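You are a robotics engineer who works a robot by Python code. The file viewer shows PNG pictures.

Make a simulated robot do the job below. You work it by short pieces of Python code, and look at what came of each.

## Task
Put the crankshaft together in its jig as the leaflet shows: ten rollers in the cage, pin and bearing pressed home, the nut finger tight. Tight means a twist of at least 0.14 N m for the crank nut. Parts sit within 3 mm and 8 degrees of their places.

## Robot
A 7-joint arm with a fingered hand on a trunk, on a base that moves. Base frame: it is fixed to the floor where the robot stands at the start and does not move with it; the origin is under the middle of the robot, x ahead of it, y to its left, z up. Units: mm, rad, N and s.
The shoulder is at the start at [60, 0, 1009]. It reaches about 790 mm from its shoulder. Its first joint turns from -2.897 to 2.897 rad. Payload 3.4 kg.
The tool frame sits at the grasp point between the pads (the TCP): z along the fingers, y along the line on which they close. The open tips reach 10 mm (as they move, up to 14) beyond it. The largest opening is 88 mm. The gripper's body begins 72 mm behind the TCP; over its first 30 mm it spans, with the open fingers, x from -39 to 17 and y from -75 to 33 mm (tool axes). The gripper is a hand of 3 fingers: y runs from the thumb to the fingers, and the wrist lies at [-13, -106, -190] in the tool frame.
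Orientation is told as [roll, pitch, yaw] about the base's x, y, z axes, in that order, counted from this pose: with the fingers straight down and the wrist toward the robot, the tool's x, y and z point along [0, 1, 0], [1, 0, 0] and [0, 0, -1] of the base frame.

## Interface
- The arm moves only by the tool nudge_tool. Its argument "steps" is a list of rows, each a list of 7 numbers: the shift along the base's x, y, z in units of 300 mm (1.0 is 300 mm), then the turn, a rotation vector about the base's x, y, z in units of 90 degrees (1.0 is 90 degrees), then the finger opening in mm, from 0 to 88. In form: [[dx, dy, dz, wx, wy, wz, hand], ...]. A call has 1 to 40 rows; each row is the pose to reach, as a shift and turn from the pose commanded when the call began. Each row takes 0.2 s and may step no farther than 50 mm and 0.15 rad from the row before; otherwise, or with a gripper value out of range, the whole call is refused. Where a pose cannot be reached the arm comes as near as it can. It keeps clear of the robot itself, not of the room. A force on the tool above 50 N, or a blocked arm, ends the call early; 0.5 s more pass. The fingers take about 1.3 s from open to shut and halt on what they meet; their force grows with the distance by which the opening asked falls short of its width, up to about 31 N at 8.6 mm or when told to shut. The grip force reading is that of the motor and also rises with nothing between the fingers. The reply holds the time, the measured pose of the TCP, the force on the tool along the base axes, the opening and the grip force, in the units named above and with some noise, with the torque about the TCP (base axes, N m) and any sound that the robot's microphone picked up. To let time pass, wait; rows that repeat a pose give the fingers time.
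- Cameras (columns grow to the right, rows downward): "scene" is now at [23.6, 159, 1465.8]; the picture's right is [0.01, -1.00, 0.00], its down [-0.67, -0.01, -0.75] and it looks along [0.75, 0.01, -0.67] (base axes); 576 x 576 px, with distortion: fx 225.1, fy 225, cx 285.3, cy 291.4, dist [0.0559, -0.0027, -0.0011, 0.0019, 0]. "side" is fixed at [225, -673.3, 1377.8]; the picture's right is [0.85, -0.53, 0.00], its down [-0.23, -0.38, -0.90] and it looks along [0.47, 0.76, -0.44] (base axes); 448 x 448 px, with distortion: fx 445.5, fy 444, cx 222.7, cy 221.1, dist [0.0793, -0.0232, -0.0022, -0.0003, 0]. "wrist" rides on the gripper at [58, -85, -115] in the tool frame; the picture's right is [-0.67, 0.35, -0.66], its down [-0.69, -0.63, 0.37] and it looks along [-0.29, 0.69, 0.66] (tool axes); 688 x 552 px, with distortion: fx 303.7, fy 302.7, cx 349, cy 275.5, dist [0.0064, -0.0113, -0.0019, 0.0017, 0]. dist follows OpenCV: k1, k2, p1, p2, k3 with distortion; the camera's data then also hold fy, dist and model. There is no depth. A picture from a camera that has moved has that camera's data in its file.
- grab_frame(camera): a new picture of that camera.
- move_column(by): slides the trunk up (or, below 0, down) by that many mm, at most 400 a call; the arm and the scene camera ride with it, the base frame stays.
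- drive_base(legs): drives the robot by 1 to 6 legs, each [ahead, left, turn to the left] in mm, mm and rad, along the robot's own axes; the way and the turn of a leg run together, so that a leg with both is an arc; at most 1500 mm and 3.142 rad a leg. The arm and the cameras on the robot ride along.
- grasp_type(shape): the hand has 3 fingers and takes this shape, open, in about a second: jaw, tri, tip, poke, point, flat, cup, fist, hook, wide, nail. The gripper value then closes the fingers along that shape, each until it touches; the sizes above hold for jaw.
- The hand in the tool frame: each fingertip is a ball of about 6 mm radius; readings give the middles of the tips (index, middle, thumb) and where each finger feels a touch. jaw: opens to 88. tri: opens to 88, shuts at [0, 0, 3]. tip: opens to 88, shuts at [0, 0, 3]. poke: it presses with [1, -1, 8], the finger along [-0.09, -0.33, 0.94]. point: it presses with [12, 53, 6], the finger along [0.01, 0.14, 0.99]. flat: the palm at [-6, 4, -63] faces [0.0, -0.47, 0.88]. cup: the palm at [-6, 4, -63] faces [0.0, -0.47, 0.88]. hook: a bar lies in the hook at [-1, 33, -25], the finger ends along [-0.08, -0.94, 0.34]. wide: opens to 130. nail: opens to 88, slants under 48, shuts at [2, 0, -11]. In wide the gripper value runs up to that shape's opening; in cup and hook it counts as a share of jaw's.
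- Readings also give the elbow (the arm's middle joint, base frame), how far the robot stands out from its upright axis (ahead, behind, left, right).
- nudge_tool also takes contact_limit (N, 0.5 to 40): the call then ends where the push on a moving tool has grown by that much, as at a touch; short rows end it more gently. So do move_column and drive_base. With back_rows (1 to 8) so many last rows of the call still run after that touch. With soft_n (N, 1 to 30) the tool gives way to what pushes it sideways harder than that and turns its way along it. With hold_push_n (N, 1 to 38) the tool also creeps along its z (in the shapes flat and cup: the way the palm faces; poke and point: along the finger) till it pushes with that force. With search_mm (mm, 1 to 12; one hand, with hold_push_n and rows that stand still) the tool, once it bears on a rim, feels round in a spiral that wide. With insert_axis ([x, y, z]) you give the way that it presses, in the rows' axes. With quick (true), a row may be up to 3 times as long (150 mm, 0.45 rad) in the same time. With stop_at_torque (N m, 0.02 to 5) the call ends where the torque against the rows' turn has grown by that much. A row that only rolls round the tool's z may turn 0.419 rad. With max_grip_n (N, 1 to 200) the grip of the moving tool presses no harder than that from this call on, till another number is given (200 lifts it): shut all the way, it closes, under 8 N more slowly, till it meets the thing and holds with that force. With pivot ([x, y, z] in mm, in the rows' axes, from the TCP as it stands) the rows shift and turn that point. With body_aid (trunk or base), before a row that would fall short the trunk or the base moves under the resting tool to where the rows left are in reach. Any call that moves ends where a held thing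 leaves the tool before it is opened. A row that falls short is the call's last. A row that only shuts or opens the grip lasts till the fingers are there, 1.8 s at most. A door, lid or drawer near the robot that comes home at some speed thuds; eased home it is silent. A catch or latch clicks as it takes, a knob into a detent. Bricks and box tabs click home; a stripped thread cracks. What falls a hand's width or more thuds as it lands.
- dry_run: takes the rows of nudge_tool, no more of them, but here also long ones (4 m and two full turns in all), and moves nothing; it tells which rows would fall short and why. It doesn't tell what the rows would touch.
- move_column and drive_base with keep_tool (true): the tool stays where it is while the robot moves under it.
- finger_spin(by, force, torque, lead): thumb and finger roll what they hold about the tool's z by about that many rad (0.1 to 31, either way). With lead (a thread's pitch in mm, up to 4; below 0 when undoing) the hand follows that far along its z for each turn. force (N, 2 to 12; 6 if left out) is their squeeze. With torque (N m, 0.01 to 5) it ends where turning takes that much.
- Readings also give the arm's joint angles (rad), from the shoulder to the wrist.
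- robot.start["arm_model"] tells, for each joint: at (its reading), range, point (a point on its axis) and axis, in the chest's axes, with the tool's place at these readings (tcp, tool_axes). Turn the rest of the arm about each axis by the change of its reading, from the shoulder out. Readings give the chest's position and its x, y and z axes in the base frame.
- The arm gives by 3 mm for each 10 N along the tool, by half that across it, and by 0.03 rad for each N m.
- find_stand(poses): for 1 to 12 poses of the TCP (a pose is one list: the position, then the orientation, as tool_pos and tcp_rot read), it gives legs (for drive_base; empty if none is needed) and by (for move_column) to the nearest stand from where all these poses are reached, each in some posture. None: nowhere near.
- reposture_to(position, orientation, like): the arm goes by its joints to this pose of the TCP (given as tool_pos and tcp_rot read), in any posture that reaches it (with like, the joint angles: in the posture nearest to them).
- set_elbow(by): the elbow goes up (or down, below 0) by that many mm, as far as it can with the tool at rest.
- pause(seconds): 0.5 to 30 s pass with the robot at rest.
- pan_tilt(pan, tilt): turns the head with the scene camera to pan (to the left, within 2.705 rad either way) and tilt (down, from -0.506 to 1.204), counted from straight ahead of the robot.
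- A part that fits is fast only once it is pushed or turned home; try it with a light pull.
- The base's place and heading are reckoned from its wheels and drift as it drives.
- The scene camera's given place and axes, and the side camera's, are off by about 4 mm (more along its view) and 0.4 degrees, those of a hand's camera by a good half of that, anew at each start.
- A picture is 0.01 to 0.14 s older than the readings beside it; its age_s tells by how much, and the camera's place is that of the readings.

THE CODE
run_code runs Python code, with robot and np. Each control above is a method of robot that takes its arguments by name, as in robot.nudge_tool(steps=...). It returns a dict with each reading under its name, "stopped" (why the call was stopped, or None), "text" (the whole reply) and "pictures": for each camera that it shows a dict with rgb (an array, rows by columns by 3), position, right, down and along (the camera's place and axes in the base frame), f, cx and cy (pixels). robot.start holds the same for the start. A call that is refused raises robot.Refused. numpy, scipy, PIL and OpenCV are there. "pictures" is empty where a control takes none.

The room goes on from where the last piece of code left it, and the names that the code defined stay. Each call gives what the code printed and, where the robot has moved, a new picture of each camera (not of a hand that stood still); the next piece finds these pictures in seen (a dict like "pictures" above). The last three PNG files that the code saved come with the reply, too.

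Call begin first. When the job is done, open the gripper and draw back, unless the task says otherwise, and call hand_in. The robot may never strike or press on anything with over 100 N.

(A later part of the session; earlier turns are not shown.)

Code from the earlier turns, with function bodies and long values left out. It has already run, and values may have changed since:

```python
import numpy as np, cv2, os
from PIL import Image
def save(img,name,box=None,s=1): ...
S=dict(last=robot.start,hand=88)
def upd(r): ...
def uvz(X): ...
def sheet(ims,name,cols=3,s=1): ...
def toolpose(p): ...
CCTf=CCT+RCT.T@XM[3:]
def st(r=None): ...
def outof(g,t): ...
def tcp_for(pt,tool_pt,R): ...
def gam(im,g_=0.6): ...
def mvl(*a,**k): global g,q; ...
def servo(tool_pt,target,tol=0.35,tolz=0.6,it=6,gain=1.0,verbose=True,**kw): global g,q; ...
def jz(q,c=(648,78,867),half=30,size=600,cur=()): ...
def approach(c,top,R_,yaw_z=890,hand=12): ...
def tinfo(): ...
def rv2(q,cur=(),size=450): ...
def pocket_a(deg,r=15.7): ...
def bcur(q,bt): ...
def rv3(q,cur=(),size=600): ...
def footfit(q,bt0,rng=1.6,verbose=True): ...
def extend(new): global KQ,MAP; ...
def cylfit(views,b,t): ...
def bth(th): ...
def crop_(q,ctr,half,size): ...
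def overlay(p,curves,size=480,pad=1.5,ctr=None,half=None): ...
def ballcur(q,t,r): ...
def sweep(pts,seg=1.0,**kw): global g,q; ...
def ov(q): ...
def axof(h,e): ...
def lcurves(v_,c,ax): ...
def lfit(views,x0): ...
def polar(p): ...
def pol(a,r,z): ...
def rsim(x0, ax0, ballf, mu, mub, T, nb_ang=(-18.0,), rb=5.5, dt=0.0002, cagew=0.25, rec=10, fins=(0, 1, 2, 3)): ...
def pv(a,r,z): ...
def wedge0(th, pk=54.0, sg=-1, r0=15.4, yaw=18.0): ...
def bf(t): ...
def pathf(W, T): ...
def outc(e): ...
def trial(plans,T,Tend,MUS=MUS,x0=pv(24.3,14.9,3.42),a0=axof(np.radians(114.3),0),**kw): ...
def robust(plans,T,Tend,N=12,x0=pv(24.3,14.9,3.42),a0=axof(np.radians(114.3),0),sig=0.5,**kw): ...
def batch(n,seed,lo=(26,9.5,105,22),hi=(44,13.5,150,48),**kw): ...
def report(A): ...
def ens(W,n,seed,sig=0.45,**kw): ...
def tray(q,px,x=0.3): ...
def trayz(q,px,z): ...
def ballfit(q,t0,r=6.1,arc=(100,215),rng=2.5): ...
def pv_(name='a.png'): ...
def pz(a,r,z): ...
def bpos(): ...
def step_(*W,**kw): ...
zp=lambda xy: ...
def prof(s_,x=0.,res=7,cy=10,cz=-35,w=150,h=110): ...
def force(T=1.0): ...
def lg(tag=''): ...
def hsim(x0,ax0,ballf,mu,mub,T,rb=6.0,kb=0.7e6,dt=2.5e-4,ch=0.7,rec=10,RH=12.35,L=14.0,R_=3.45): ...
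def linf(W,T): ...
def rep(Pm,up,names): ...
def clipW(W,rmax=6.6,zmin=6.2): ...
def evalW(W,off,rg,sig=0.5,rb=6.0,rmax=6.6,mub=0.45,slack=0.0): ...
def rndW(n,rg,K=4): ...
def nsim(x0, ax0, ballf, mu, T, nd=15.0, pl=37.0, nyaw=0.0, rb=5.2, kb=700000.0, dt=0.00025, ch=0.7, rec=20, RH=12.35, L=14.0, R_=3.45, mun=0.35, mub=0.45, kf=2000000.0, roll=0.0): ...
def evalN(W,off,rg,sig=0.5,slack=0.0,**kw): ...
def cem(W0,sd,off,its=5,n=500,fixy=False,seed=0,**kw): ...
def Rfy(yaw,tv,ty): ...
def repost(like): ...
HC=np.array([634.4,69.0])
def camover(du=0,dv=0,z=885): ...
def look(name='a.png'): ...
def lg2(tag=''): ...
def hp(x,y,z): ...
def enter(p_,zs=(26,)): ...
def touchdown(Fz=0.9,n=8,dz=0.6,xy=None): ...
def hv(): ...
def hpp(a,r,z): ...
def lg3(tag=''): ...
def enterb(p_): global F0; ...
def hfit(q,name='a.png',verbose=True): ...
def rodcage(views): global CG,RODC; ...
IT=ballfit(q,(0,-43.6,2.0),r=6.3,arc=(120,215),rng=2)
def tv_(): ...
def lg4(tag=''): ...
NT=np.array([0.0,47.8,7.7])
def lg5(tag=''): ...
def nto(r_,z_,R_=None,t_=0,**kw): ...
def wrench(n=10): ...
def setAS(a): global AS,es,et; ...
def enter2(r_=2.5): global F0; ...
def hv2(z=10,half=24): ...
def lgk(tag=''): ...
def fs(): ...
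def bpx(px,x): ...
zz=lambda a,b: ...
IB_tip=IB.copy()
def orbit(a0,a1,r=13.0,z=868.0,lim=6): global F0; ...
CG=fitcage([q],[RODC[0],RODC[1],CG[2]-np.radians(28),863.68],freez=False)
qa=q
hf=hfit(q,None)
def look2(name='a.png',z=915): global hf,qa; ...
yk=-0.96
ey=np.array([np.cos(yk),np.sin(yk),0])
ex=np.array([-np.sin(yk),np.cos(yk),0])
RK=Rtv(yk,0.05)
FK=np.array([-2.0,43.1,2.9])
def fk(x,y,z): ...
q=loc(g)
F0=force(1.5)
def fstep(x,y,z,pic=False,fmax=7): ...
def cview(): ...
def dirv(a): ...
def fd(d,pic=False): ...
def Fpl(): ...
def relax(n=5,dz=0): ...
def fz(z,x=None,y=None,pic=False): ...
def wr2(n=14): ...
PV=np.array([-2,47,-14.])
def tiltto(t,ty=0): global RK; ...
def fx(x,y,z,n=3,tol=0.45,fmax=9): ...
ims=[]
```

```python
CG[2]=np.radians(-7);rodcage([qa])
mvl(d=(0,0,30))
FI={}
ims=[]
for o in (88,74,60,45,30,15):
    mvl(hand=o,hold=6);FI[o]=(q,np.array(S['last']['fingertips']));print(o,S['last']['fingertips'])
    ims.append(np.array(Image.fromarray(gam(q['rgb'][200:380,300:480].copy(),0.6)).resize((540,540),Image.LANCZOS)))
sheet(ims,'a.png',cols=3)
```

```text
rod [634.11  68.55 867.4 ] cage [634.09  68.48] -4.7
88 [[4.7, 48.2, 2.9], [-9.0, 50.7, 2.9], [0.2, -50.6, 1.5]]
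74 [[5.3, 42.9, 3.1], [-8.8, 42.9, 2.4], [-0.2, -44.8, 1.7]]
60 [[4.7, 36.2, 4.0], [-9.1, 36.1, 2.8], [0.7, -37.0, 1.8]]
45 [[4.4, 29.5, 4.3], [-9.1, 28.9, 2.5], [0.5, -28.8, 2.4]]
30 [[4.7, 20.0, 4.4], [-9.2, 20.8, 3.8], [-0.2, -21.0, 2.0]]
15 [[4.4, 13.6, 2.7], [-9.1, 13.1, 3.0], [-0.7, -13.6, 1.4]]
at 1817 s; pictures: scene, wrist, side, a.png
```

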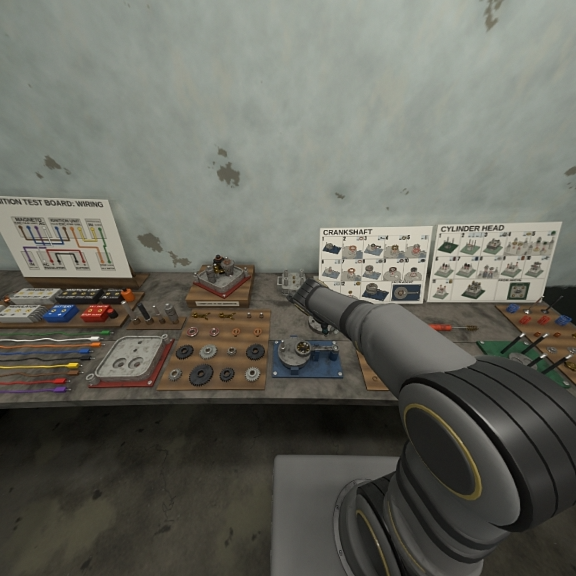

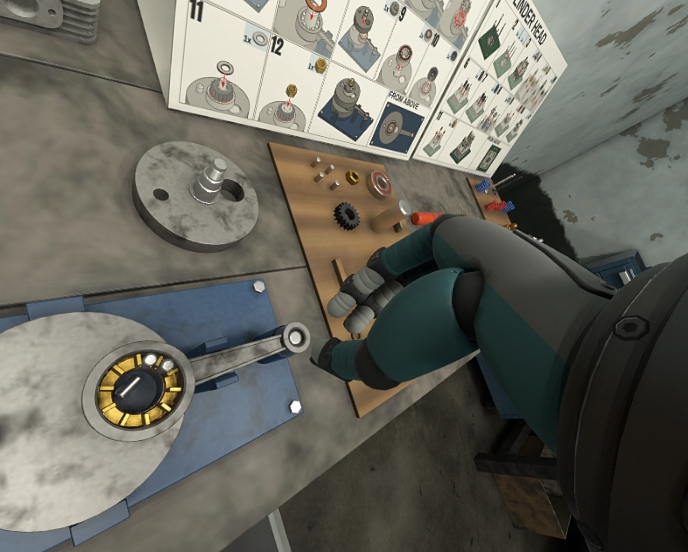

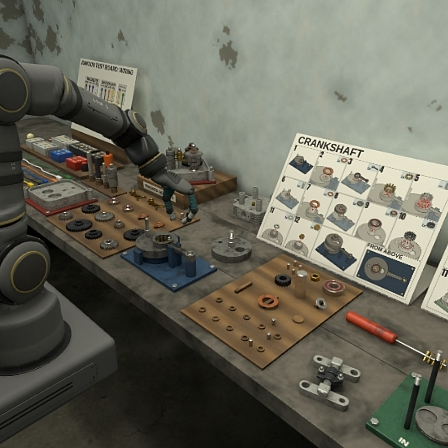

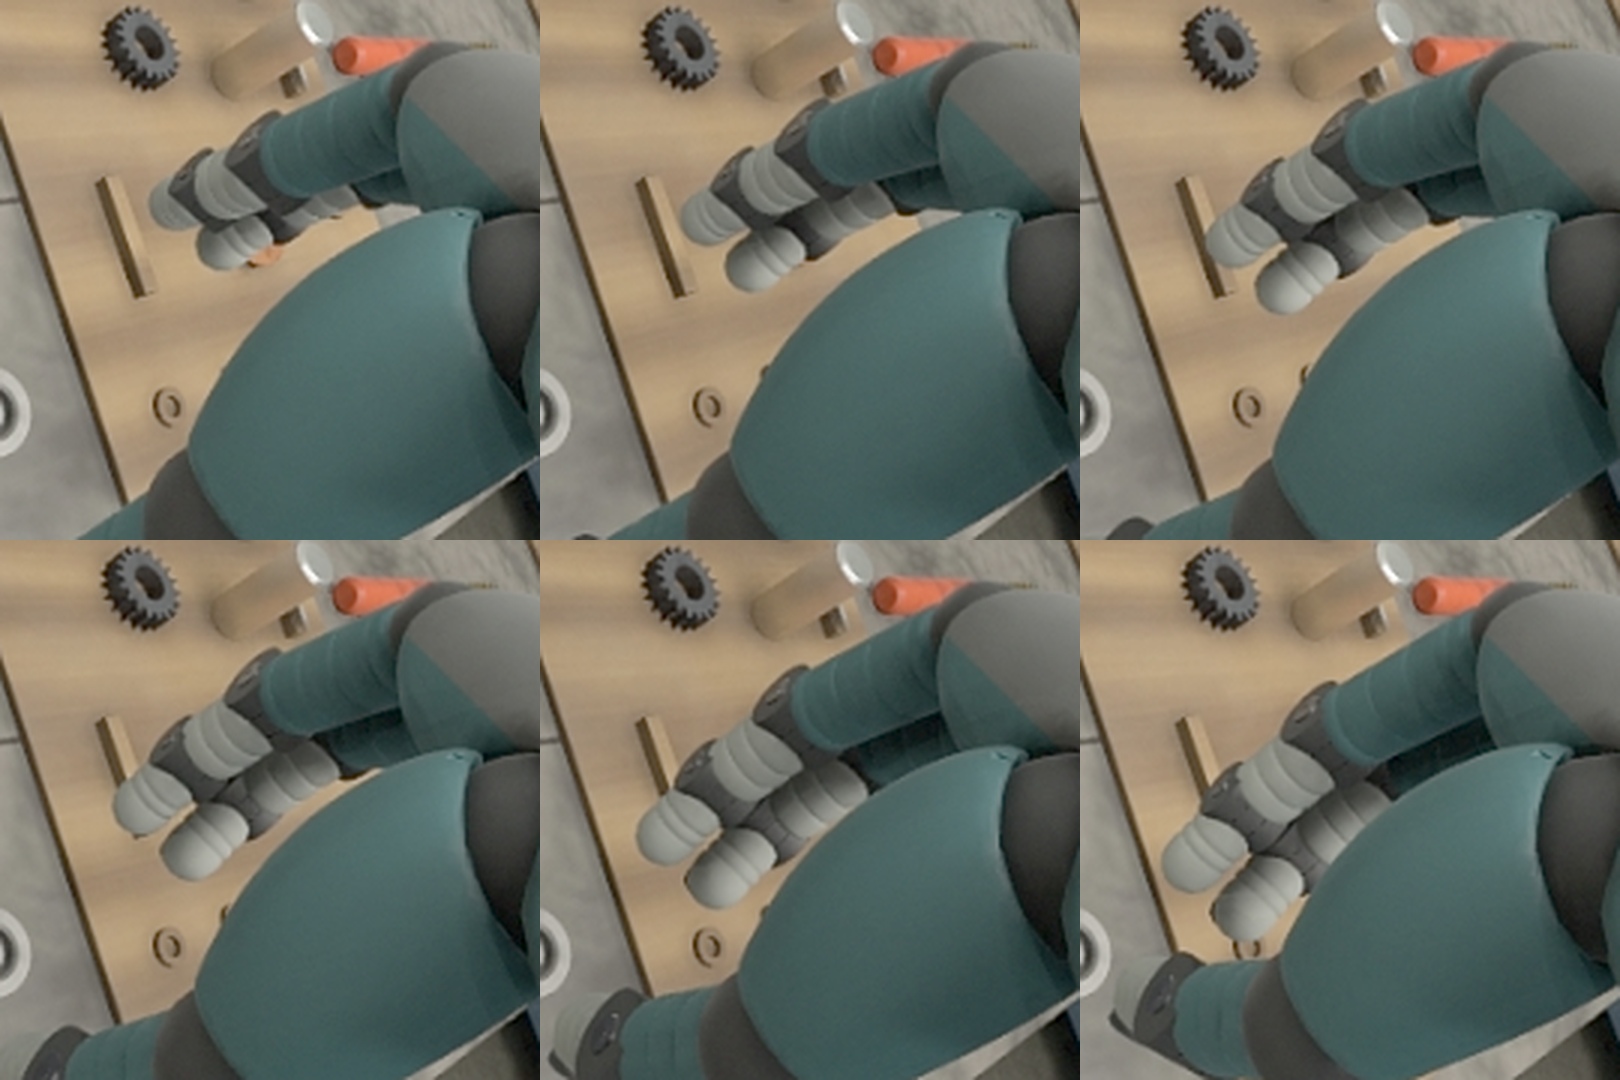

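```python
mvl(hand=74,hold=4)
upd(robot.grasp_type(shape='tip'));S['hand']=88
mvl(hand=74,hold=5);st()
IB=IB_tip.copy();print(IB,NT,IT)
print(ballfit(q,IB,r=5.4,arc=(110,270),rng=1.5))
for t_,ty_ in [(0,0.1),(0.1,0)]:
    R_=Rfy(yk,t_,ty_);up=uvz(R_@np.array([0,0,-1.]));print(t_,ty_,'lean x',up@ex,'y',up@ey)
im=q['rgb'];cur_=[ballcur(q,IB,5.4),ballcur(q,(4.5,41,-29),6.5),ballcur(q,(-9,27,-28),7)]
save(gam(overlay(q,cur_,size=800,half=70,ctr=np.array([395,280.])),0.6),'a.png')
```

```text
t 1821.6 gap 73.1 grip 0.2 tips [[-0.6, 42.8, 3.4], [-6.9, -2.1, -40.6], [0.1, -44.7, 2.8]] touch None F [-0.08, -0.04, 0.19] T [-0.01, 0.0, 0.04] stop None
[ 0.  43.1  3.1] [ 0.  47.8  7.7] [  0.1 -42.3   2. ]
[-0.  43.1  3.1]
0 0.1 lean x -0.09983341664682817 y -7.668394702509006e-18
0.1 0 lean x 9.544508439717961e-19 y 0.09983341664682817
at 1822 s; pictures: scene, wrist, side, a.png
```

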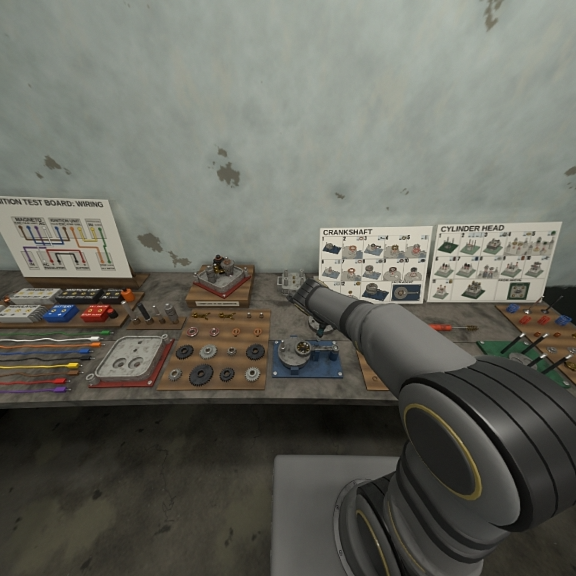

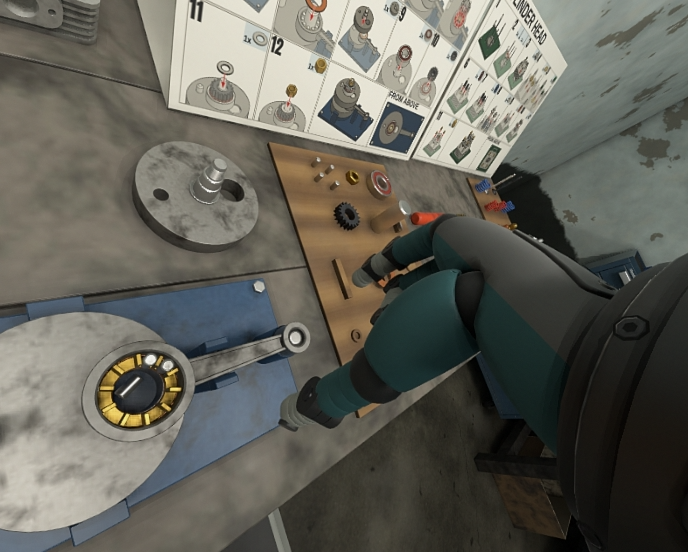

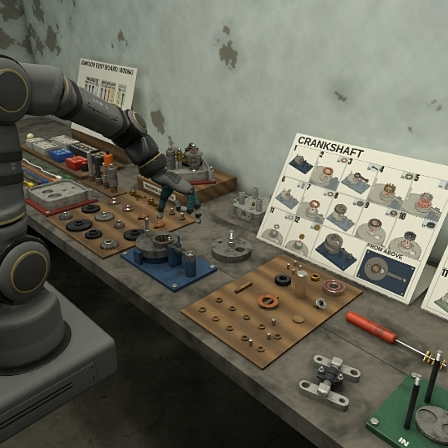

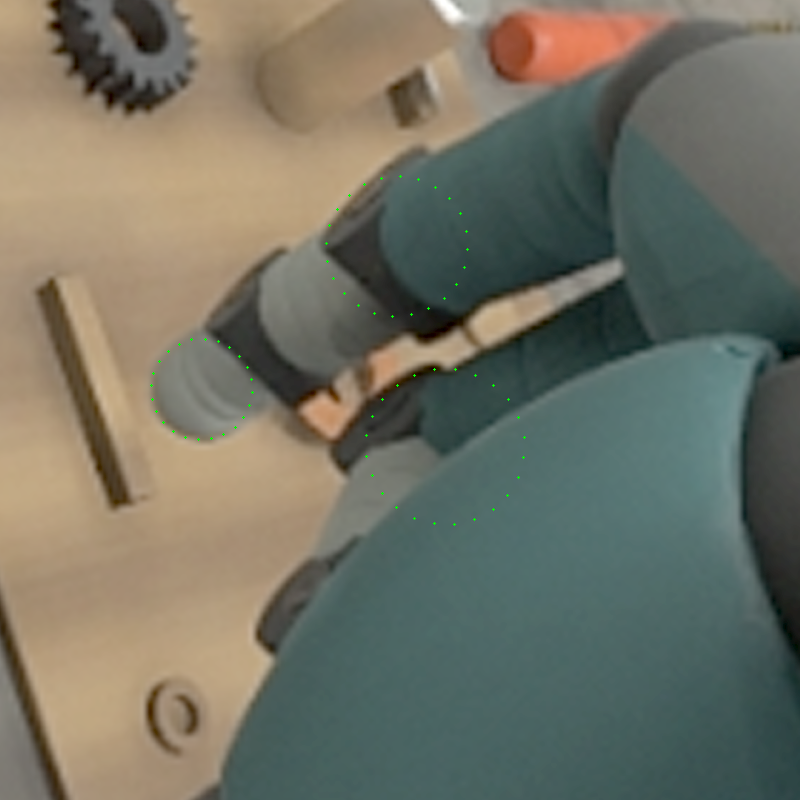

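```python
def lgb(tag=''):
    F=fs()-F0;L=S['last'];p_=outof(q,IB)-hp(0,0,0);tp=np.array(L['fingertips'])
    print(tag,'ball x %.1f y %.1f z %.1f | Fx %.1f Fy %.1f Fz %.1f'%(p_@ex,p_@ey,p_[2],F@ex,F@ey,F[2]),tp[0],(L.get('touch') or [None]*3)[:2],L['stopped'] or '')
def bstep(x,y,z,step=1.5,fmax=4,gain=1.0):
    mvl(d=(fk(x,y,z)-outof(q,IB))*gain,step=step,hold=4);lgb()
    return np.linalg.norm(fs()-F0)<fmax and not S['last']['stopped']
def bpos(): p_=outof(q,IB)-hp(0,0,0);return np.array([p_@ex,p_@ey,p_[2]])
yk=np.radians(-57);ey=np.array([np.cos(yk),np.sin(yk),0]);ex=np.array([-np.sin(yk),np.cos(yk),0])
RK=Rfy(yk,0.25,0.12)
mvl(tcp_for(fk(5.3,-3,95),IB,RK),RK);mvl(d=fk(5.3,-3,48)-outof(q,IB),step=15)
servo(IB,fk(5.3,-3,44),tol=0.5,tolz=1.5,verbose=False);F0=force(1.5);print(S['last']['joint angles'])
for z in (34,26,20,16,13.5):
    if not bstep(5.3,-3,z,step=2.5): break
save(jz(q,c=hp(0,0,26),half=75,size=600),'a.png')
```

```text
[-0.415, 0.173, 0.115, 2.054, -0.552, 0.869, 1.927]
 ball x 5.2 y -2.9 z 34.5 | Fx 0.4 Fy -0.1 Fz -0.2 [-0.6 42.8  3.4] [None, None] 
 ball x 6.1 y -4.1 z 26.4 | Fx -0.1 Fy 0.1 Fz 0.3 [-0.6 42.8  3.4] [None, None] 
 ball x 4.3 y -2.2 z 19.7 | Fx 0.2 Fy 0.1 Fz 0.0 [-0.6 42.8  3.4] [None, None] 
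 ball x 6.0 y -3.3 z 16.0 | Fx 0.2 Fy 0.1 Fz -0.0 [-0.6 42.8  3.4] [None, None] 
 ball x 5.9 y -2.6 z 12.9 | Fx 0.4 Fy 0.0 Fz 0.1 [-0.6 42.8  3.4] [None, None]
at 1837 s; pictures: scene, wrist, side, a.png
```

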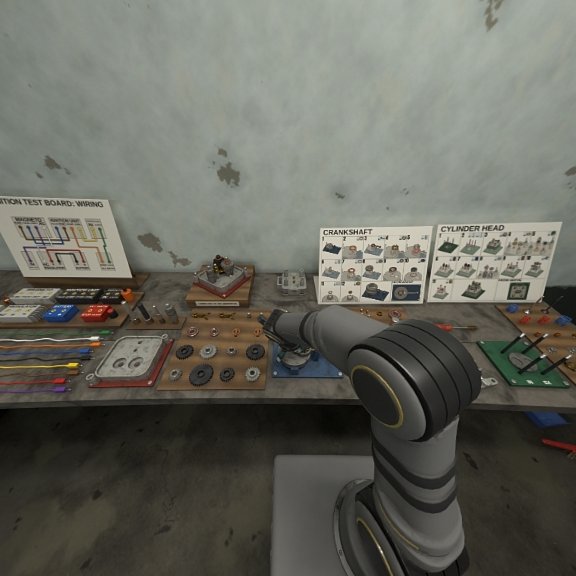

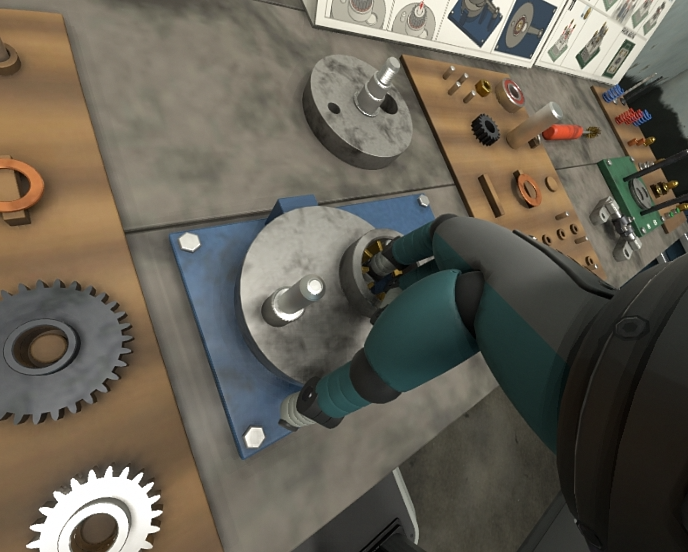

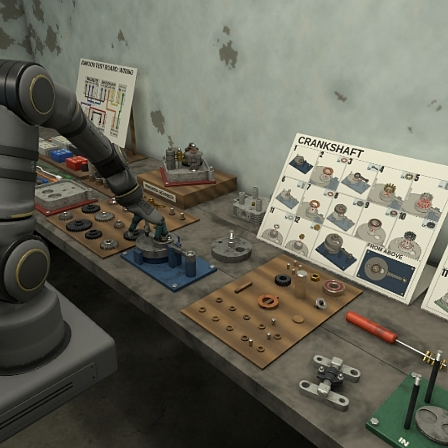

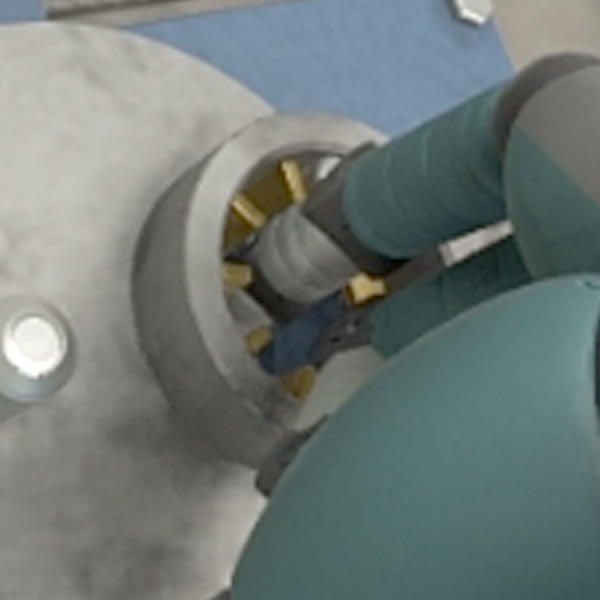

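```python
for i in range(4):
    bstep(5.9,-2.8,11.2,gain=0.9)
    if bpos()[2]<11.6 or (fs()-F0)[2]>1.0: break
x0=bpos()[0];print('start',x0)
for k in range(1,5):
    if not bstep(x0-8.2*k/4,-2.8,11.2,step=0.8,fmax=5): break
print('end',bpos())
b_=bpos();bstep(b_[0],b_[1],14,step=0.5);bstep(0,-3,25,step=3);bstep(0,-3,45,step=5)
look2()
```

```text
ball x 5.3 y -2.5 z 12.1 | Fx 0.3 Fy -0.3 Fz 1.9 [-0.6 42.8  3.4] [[-0.7, 47.3, 7.8], None] 
start 5.283048456665856
 ball x 3.1 y -3.3 z 11.6 | Fx -0.0 Fy 0.6 Fz 3.5 [-0.6 42.8  3.4] [None, None] 
 ball x 1.1 y -3.0 z 11.5 | Fx 0.7 Fy 1.1 Fz 6.8 [-0.6 42.8  3.4] [None, None] 
end [ 1.08 -2.97 11.45]
 ball x 1.3 y -3.2 z 12.0 | Fx 0.3 Fy 0.6 Fz 2.6 [-0.6 42.8  3.4] [None, None] 
 ball x 0.4 y -3.2 z 25.4 | Fx 0.3 Fy 0.0 Fz 0.0 [-0.6 42.8  3.4] [None, None] 
 ball x -1.2 y -2.8 z 45.8 | Fx 0.3 Fy 0.2 Fz -0.0 [-0.6 42.8  3.4] [None, None] 
c [ 4.  -2.9] ang 324 r 4.9 head 287 along 3.9 off 3.0 len 12.5 wid 1.8
at 1856 s; pictures: scene, wrist, side, a.png
```

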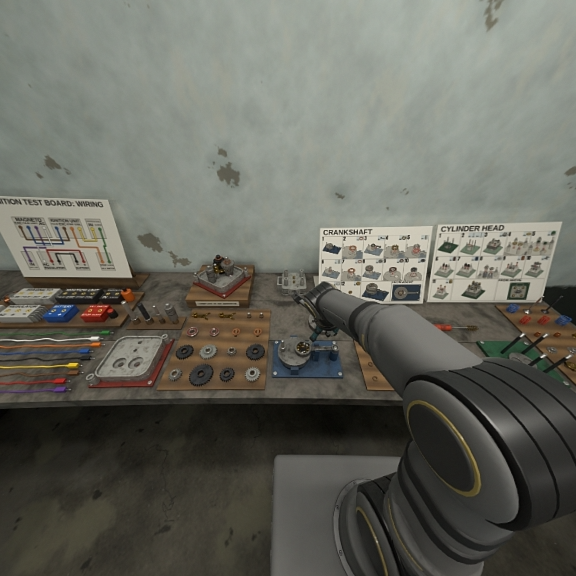

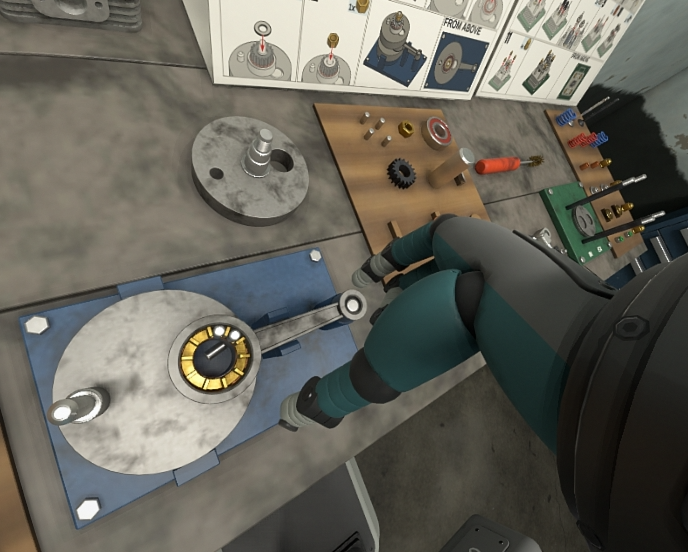

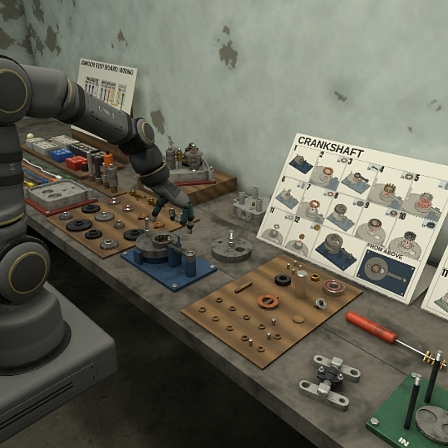

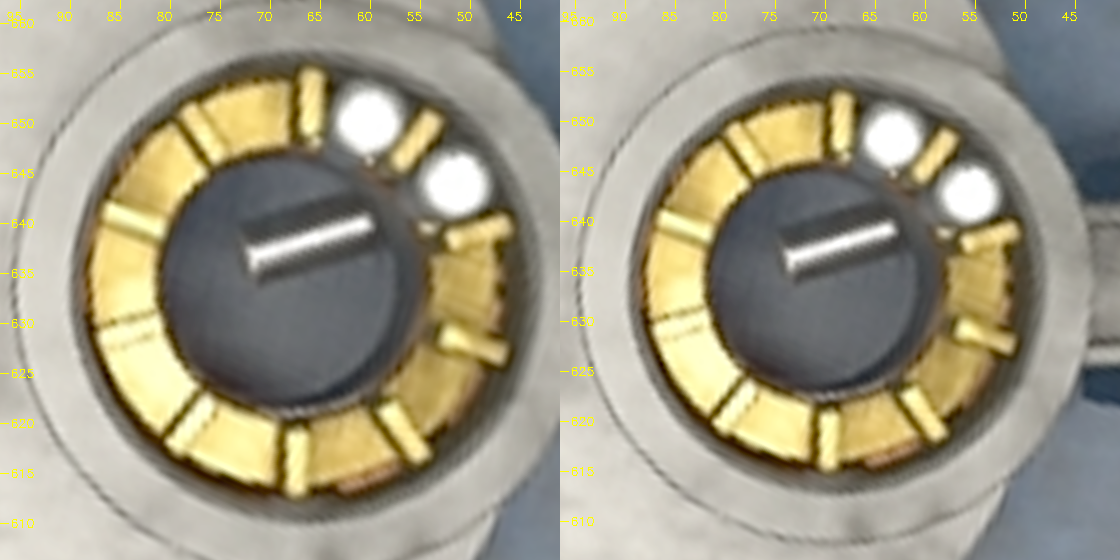

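```python
im=q['rgb'];save(gam(im[225:345,340:440].copy(),0.5),'a.png',s=9)
zz=lambda a,b:(395+(a-400)/5.714,280+(b-400)/5.714)
for n_,p_,xs in [('mD hub',(285,605),[-1,-2,-3]),('mP hub',(385,410),[-2,-3,-4]),('iD hub',(240,285),[6,7,8]),('iP hub',(370,190),[9,10,11])]:
    print(n_,[bpx(zz(*p_),x).round(1) for x in xs])
```

```text
mD hub [array([ -1. ,   1. , -25.7]), array([ -2. ,   2.5, -24.2]), array([ -3. ,   4. , -22.7])]
mP hub [array([ -2. ,  25.1, -27.4]), array([ -3. ,  26.9, -26. ]), array([ -4. ,  28.7, -24.5])]
iD hub [array([ 6. , 48.5, -6.2]), array([ 7. , 45.9, -8.3]), array([  8. ,  43.4, -10.3])]
iP hub [array([  9. ,  45.3, -28.1]), array([ 10. ,  42.6, -29.9]), array([ 11. ,  40. , -31.6])]
at 1856 s; pictures: a.png
```

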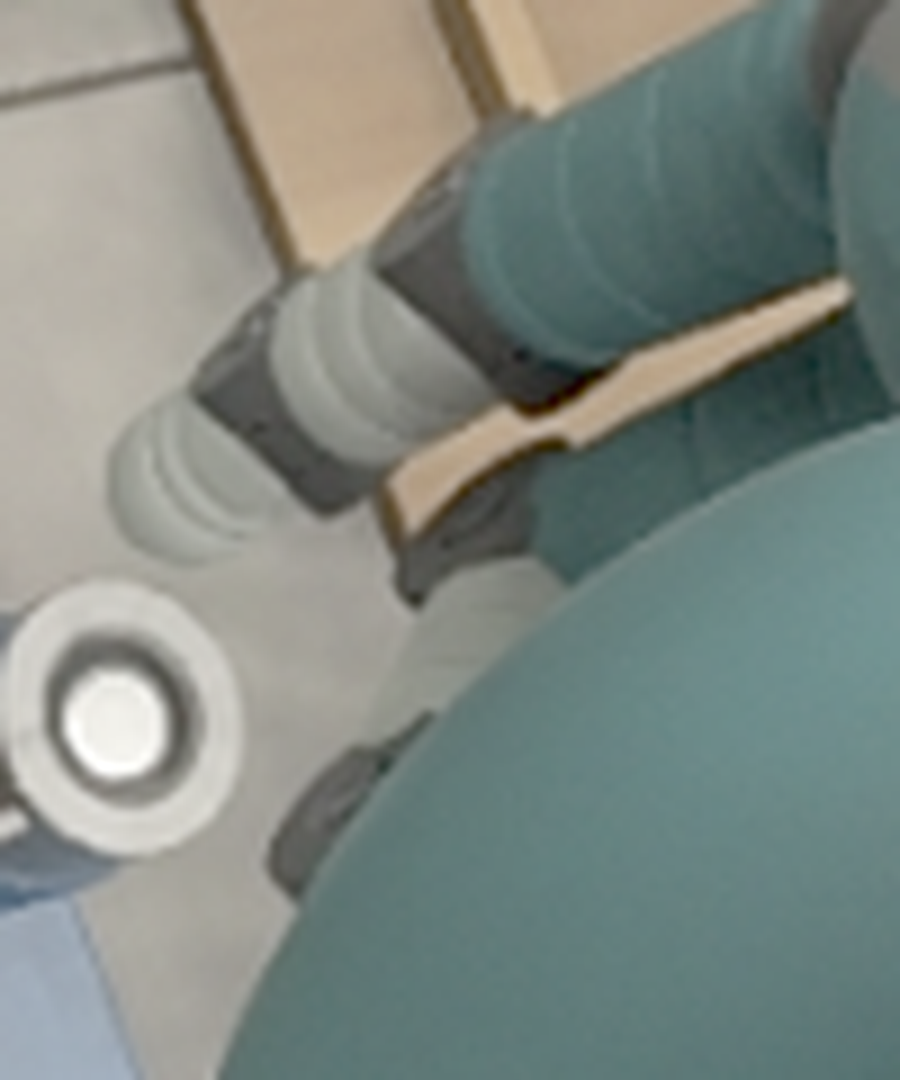

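```python
def hx(p): return np.array([HC[0]+p[0],HC[1]+p[1]])
def npos(): return outof(q,NT)-hp(0,0,0)
def lgn(tag=''):
    F=fs()-F0;L=S['last'];print(tag,'nail',npos().round(1),'F',F.round(1),(L.get('touch') or [None]*3),L['stopped'] or '')
def look3(name=None,z=905):
    global hf,qa
    p_=outof(q,IB)
    if p_[2]<880: mvl(d=(0,0,884-p_[2]),step=6)
    c_=HC-uvz(S['cR']@(CCTf-IB))[:2]*0.92
    mvl(d=np.r_[c_,z]-outof(q,IB));qa=q
    hf=hfit(q,name);return hf['im']
def godown(p0,zlow=9.5,pt=None,quiet=True):
    # bring tool point pt (default nail) over p0 (hole frame) and down to zlow; the ball passes the cage near the centre
    global F0
    pt=NT if pt is None else pt
    off=uvz(S['cR']@(IB-pt));b=np.array(p0)+off[:2];k=min(1,5.5/max(np.hypot(*b),1e-6));pin=b*k-off[:2]
    mvl(d=hp(*pin,62)-outof(q,pt));mvl(d=hp(*pin,40)-outof(q,pt),step=8)
    servo(pt,hp(*pin,38),tol=0.7,tolz=2,it=3,verbose=False);F0=force(1.0)
    mvl(d=hp(*pin,24)-outof(q,pt),step=3,hold=3)
    if np.linalg.norm(fs()-F0)>2.5: lgn('blocked');return False
    mvl(d=hp(*pin,16)-outof(q,pt),step=2,hold=3)
    if np.linalg.norm(fs()-F0)>2.5: lgn('blocked');return False
    mvl(d=hp(*p0,zlow)-outof(q,pt),step=1.5,hold=3)
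    servo(pt,hp(*p0,zlow),tol=0.5,tolz=0.6,it=3,gain=0.8,verbose=False)
    return True
def stroke(p0,p1,f=1.0):
    if not godown(p0): return
    for i in range(9):
        e=hp(*p0,0)-outof(q,NT);mvl(d=(0.5*e[0],0.5*e[1],-0.7),hold=4,w=0.1)
        if (fs()-F0)[2]>f or npos()[2]<5.3: break
    lgn('down')
    mvl(d=np.r_[np.array(p1)-npos()[:2],0],step=0.6,hold=4);lgn('end ')
    mvl(d=(0,0,3),step=0.4);b=outof(q,IB)[:2]-HC;k=min(1,5/np.hypot(*b));mvl(d=np.r_[b*(k-1),10],step=2)
RK=Rfy(yk,0.4,0.1);mvl(d=(0,0,10));mvl(tcp_for(outof(q,IB),IB,RK),RK)
im0=look3()
a_=dirv(287)[:2];n_=dirv(17)[:2]
stroke(4.6*n_-1.0*a_,-3.6*n_-1.0*a_)
im1=look3();sheet([im0,im1],'a.png',cols=2)
```

```text
c [ 4.  -3.1] ang 322 r 5.0 head 287 along 4.1 off 2.9 len 12.5 wid 1.7
down nail [4.1 2.1 6.7] F [-0.2  0.2  1. ] [None, None, None] 
end  nail [-4.  -0.2  7.3] F [-0.2 -0.1  0.8] [None, None, None] 
c [ 0.3 -1.9] ang 279 r 2.0 head 286 along 1.9 off -0.2 len 12.4 wid 1.7
at 1885 s; pictures: scene, wrist, side, a.png
```

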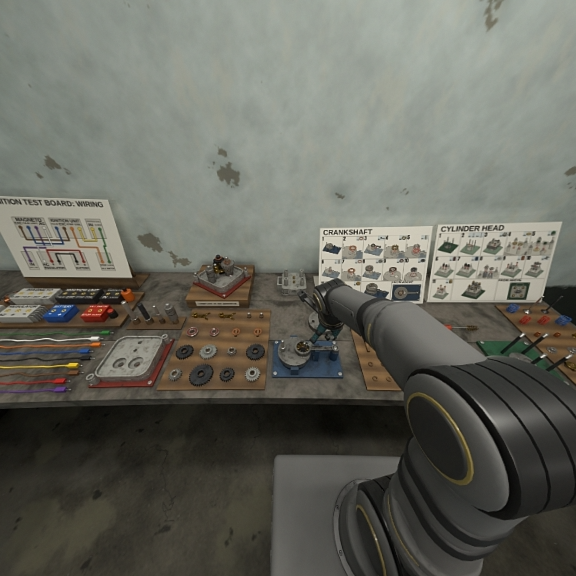

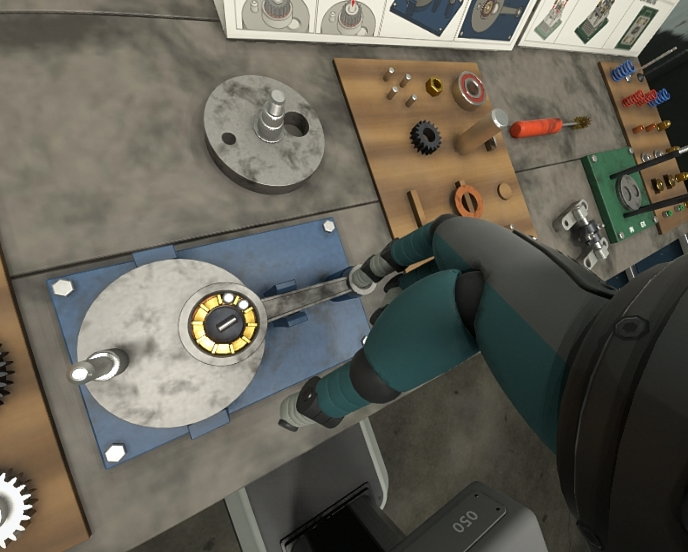

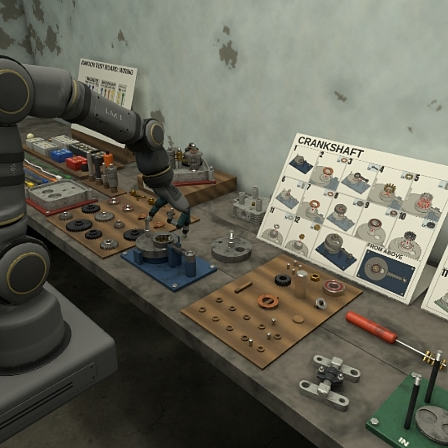

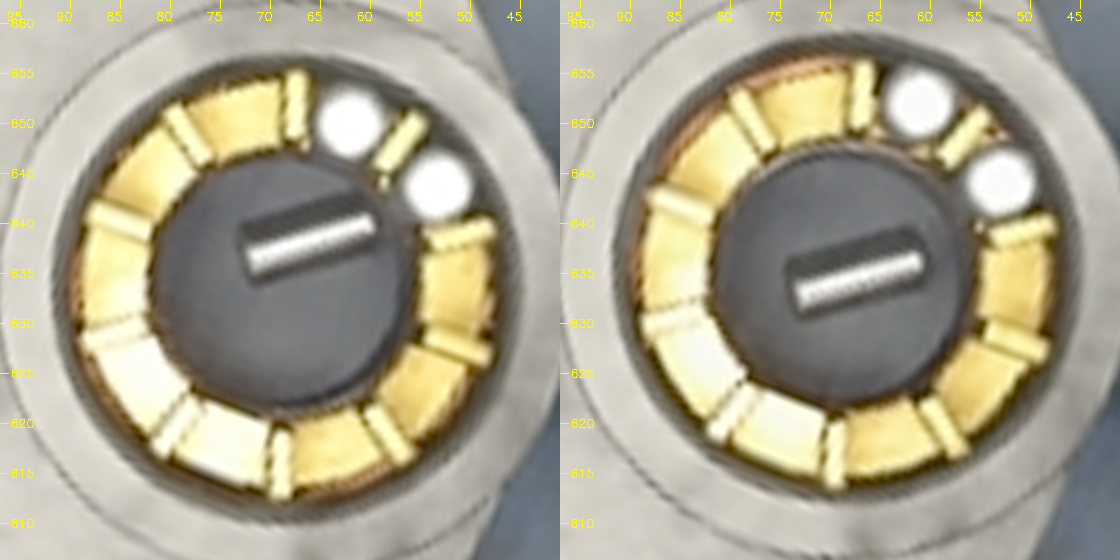

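```python
a_=dirv(286)[:2];n_=dirv(16)[:2]
stroke(0.4*n_+1.0*a_,0.4*n_-4.6*a_)
im1=look3('a.png')
```

```text
down nail [ 1.  -0.3  6.5] F [-0.3 -0.4  1.4] [[-1.0, 48.4, 6.8], None, None] 
end  nail [-0.9  4.1  6.5] F [ 0.1 -0.7  2.8] [None, None, None] 
c [-4.1  2.8] ang 145 r 5.0 head 108 along 4.0 off 3.0 len 12.1 wid 1.6
at 1916 s; pictures: scene, wrist, side, a.png
```

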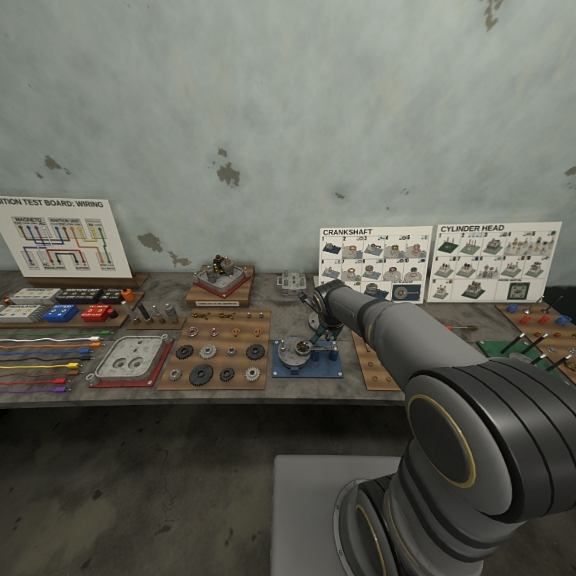

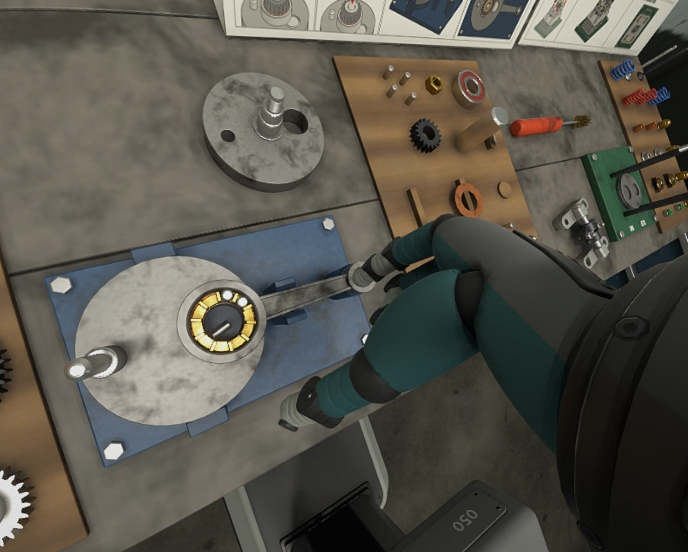

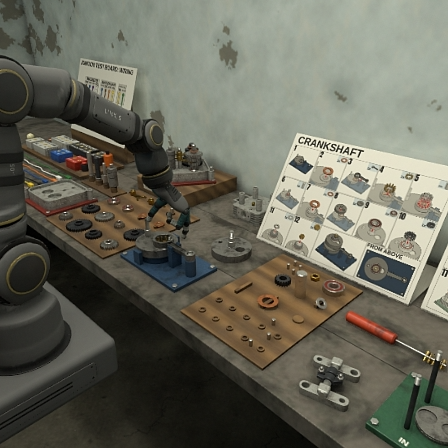

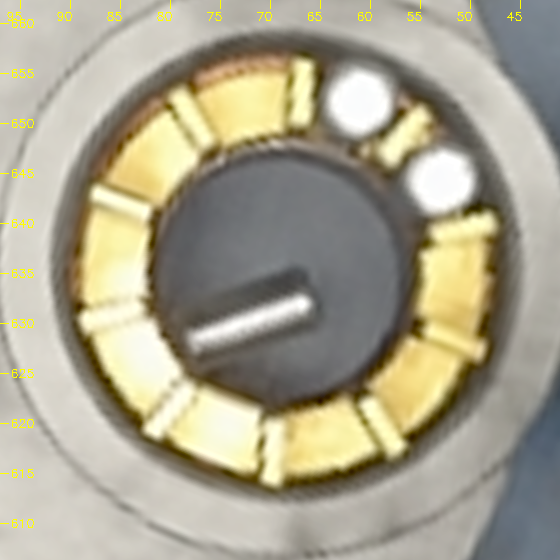

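```python
Dd=103.
def setD(D,tau=0.32,ty=-0.12,dy=0):
    global yk,ex,ey,RK,Dv
    yk=np.radians(D-90+dy);ex=dirv(D);ey=dirv(D-90);Dv=ex;RK=Rfy(yk,tau,ty)
setD(Dd)
mvl(d=(0,0,45));mvl(tcp_for(hp(0,0,110),IB,RK),RK);print(S['last']['joint angles'],q['nin'])
im0=look3()
mvl(d=fk(-5.5,0,62)-outof(q,IB));mvl(d=fk(-5.5,0,44)-outof(q,IB),step=8);servo(IB,fk(-5.5,0,42),tol=0.6,tolz=2,it=3,verbose=False);F0=force(1.5)
ims=[]
for p_ in [(-5.5,0,30),(-5.5,0,22),(-6.5,0,17),(-8.4,0,13),(-8.6,0,10.5),(-8.6,0,8.3)]:
    if not bstep(*p_,step=2): break
print(S['last'].get('touch'))
sheet([im0,jz(q,c=hp(0,0,26),half=75,size=560)],'a.png',cols=2)
```

```text
[-0.309, -0.061, 0.014, 2.054, -0.175, 0.84, 0.134] 354
c [-4.1  2.9] ang 145 r 5.0 head 108 along 4.0 off 3.0 len 12.4 wid 1.8
 ball x -5.7 y 0.3 z 29.7 | Fx 0.2 Fy 0.0 Fz -0.2 [-0.4 43.4  3.8] [None, None] 
 ball x -5.7 y -0.7 z 22.5 | Fx -0.1 Fy -0.2 Fz -0.2 [-0.4 43.4  3.8] [None, None] 
 ball x -6.5 y -0.4 z 17.6 | Fx 0.3 Fy 0.0 Fz -0.1 [-0.4 43.4  3.8] [None, None] 
 ball x -7.6 y 0.6 z 11.9 | Fx 2.2 Fy -0.5 Fz 1.0 [ 1.  42.   4.3] [[-4.4, 46.3, 7.9], None] 
 ball x -7.0 y -0.2 z 10.9 | Fx 3.7 Fy -1.0 Fz 0.9 [ 0.3 43.1  3.8] [[-3.8, 46.9, 7.9], None] 
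 ball x -7.7 y -0.4 z 9.9 | Fx 6.9 Fy -1.4 Fz 3.3 [ 1.8 43.1  3.4] [[-4.4, 47.0, 7.3], None] 
[[-4.4, 47.0, 7.3], None, None]
at 1936 s; pictures: scene, wrist, side, a.png
```

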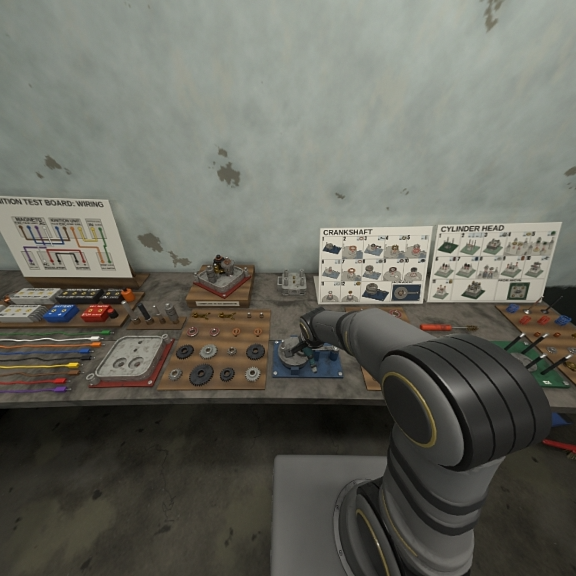

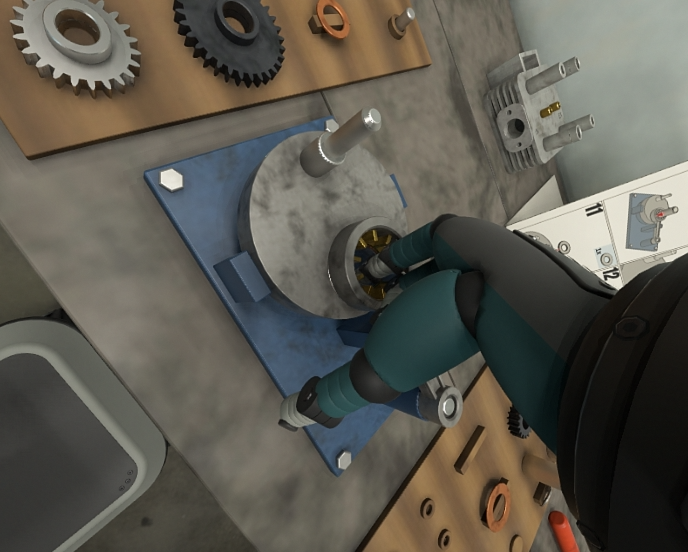

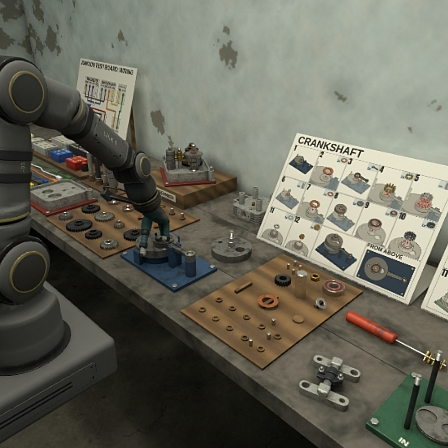

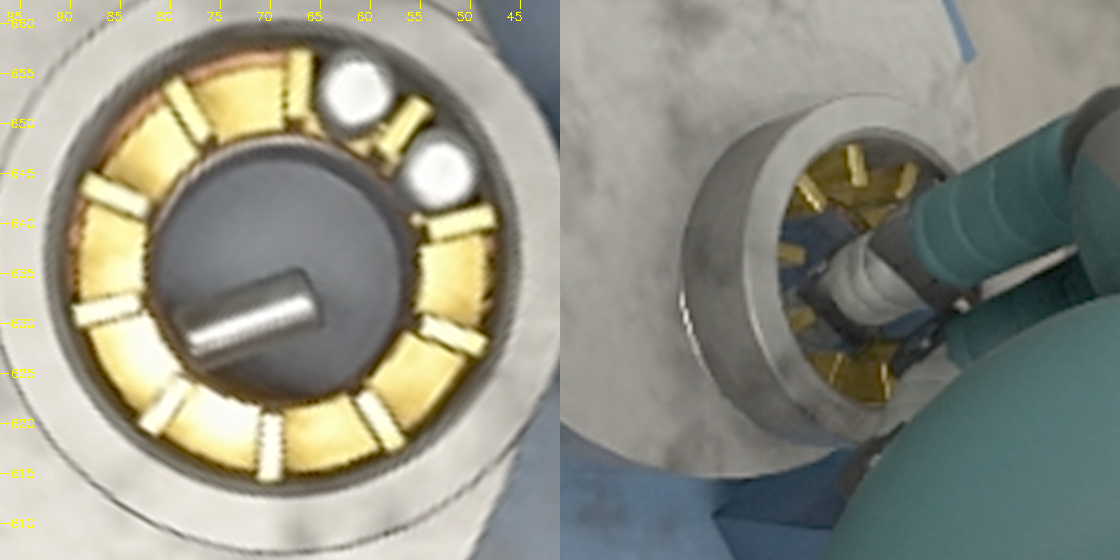

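```python
mvl(d=1.6*ex,step=1,hold=4,w=0.5);lgb()
for i in range(4):
    F=fs()-F0;b_=bpos()
    mvl(d=np.clip(0.45*(F@ex-0.8),-0.6,1.2)*ex+0.7*(0.5-b_[1])*ey+np.array([0,0,np.clip(0.8*(8.2-b_[2]),-1.2,1)]),step=1,hold=4,w=0.25);lgb()
    if abs(bpos()[2]-8.2)<0.4 and abs((fs()-F0)@ex)<1.6: break
save(jz(q,c=hp(0,0,26),half=50,size=700),'a.png')
```

```text
ball x -6.5 y -0.5 z 8.6 | Fx 6.1 Fy -1.7 Fz 2.0 [-0.6 42.   3.8] [[-4.8, 46.4, 7.2], None] 
 ball x -6.4 y 0.1 z 8.1 | Fx 3.4 Fy -3.6 Fz 1.0 [ 0.2 43.5  4.4] [[-3.8, 48.5, 4.3], None] 
 ball x -6.0 y 0.2 z 8.1 | Fx 1.1 Fy -2.9 Fz 1.1 [ 0.1 44.3  2.9] [[-3.4, 49.6, 0.3], None]
at 1943 s; pictures: scene, wrist, side, a.png
```

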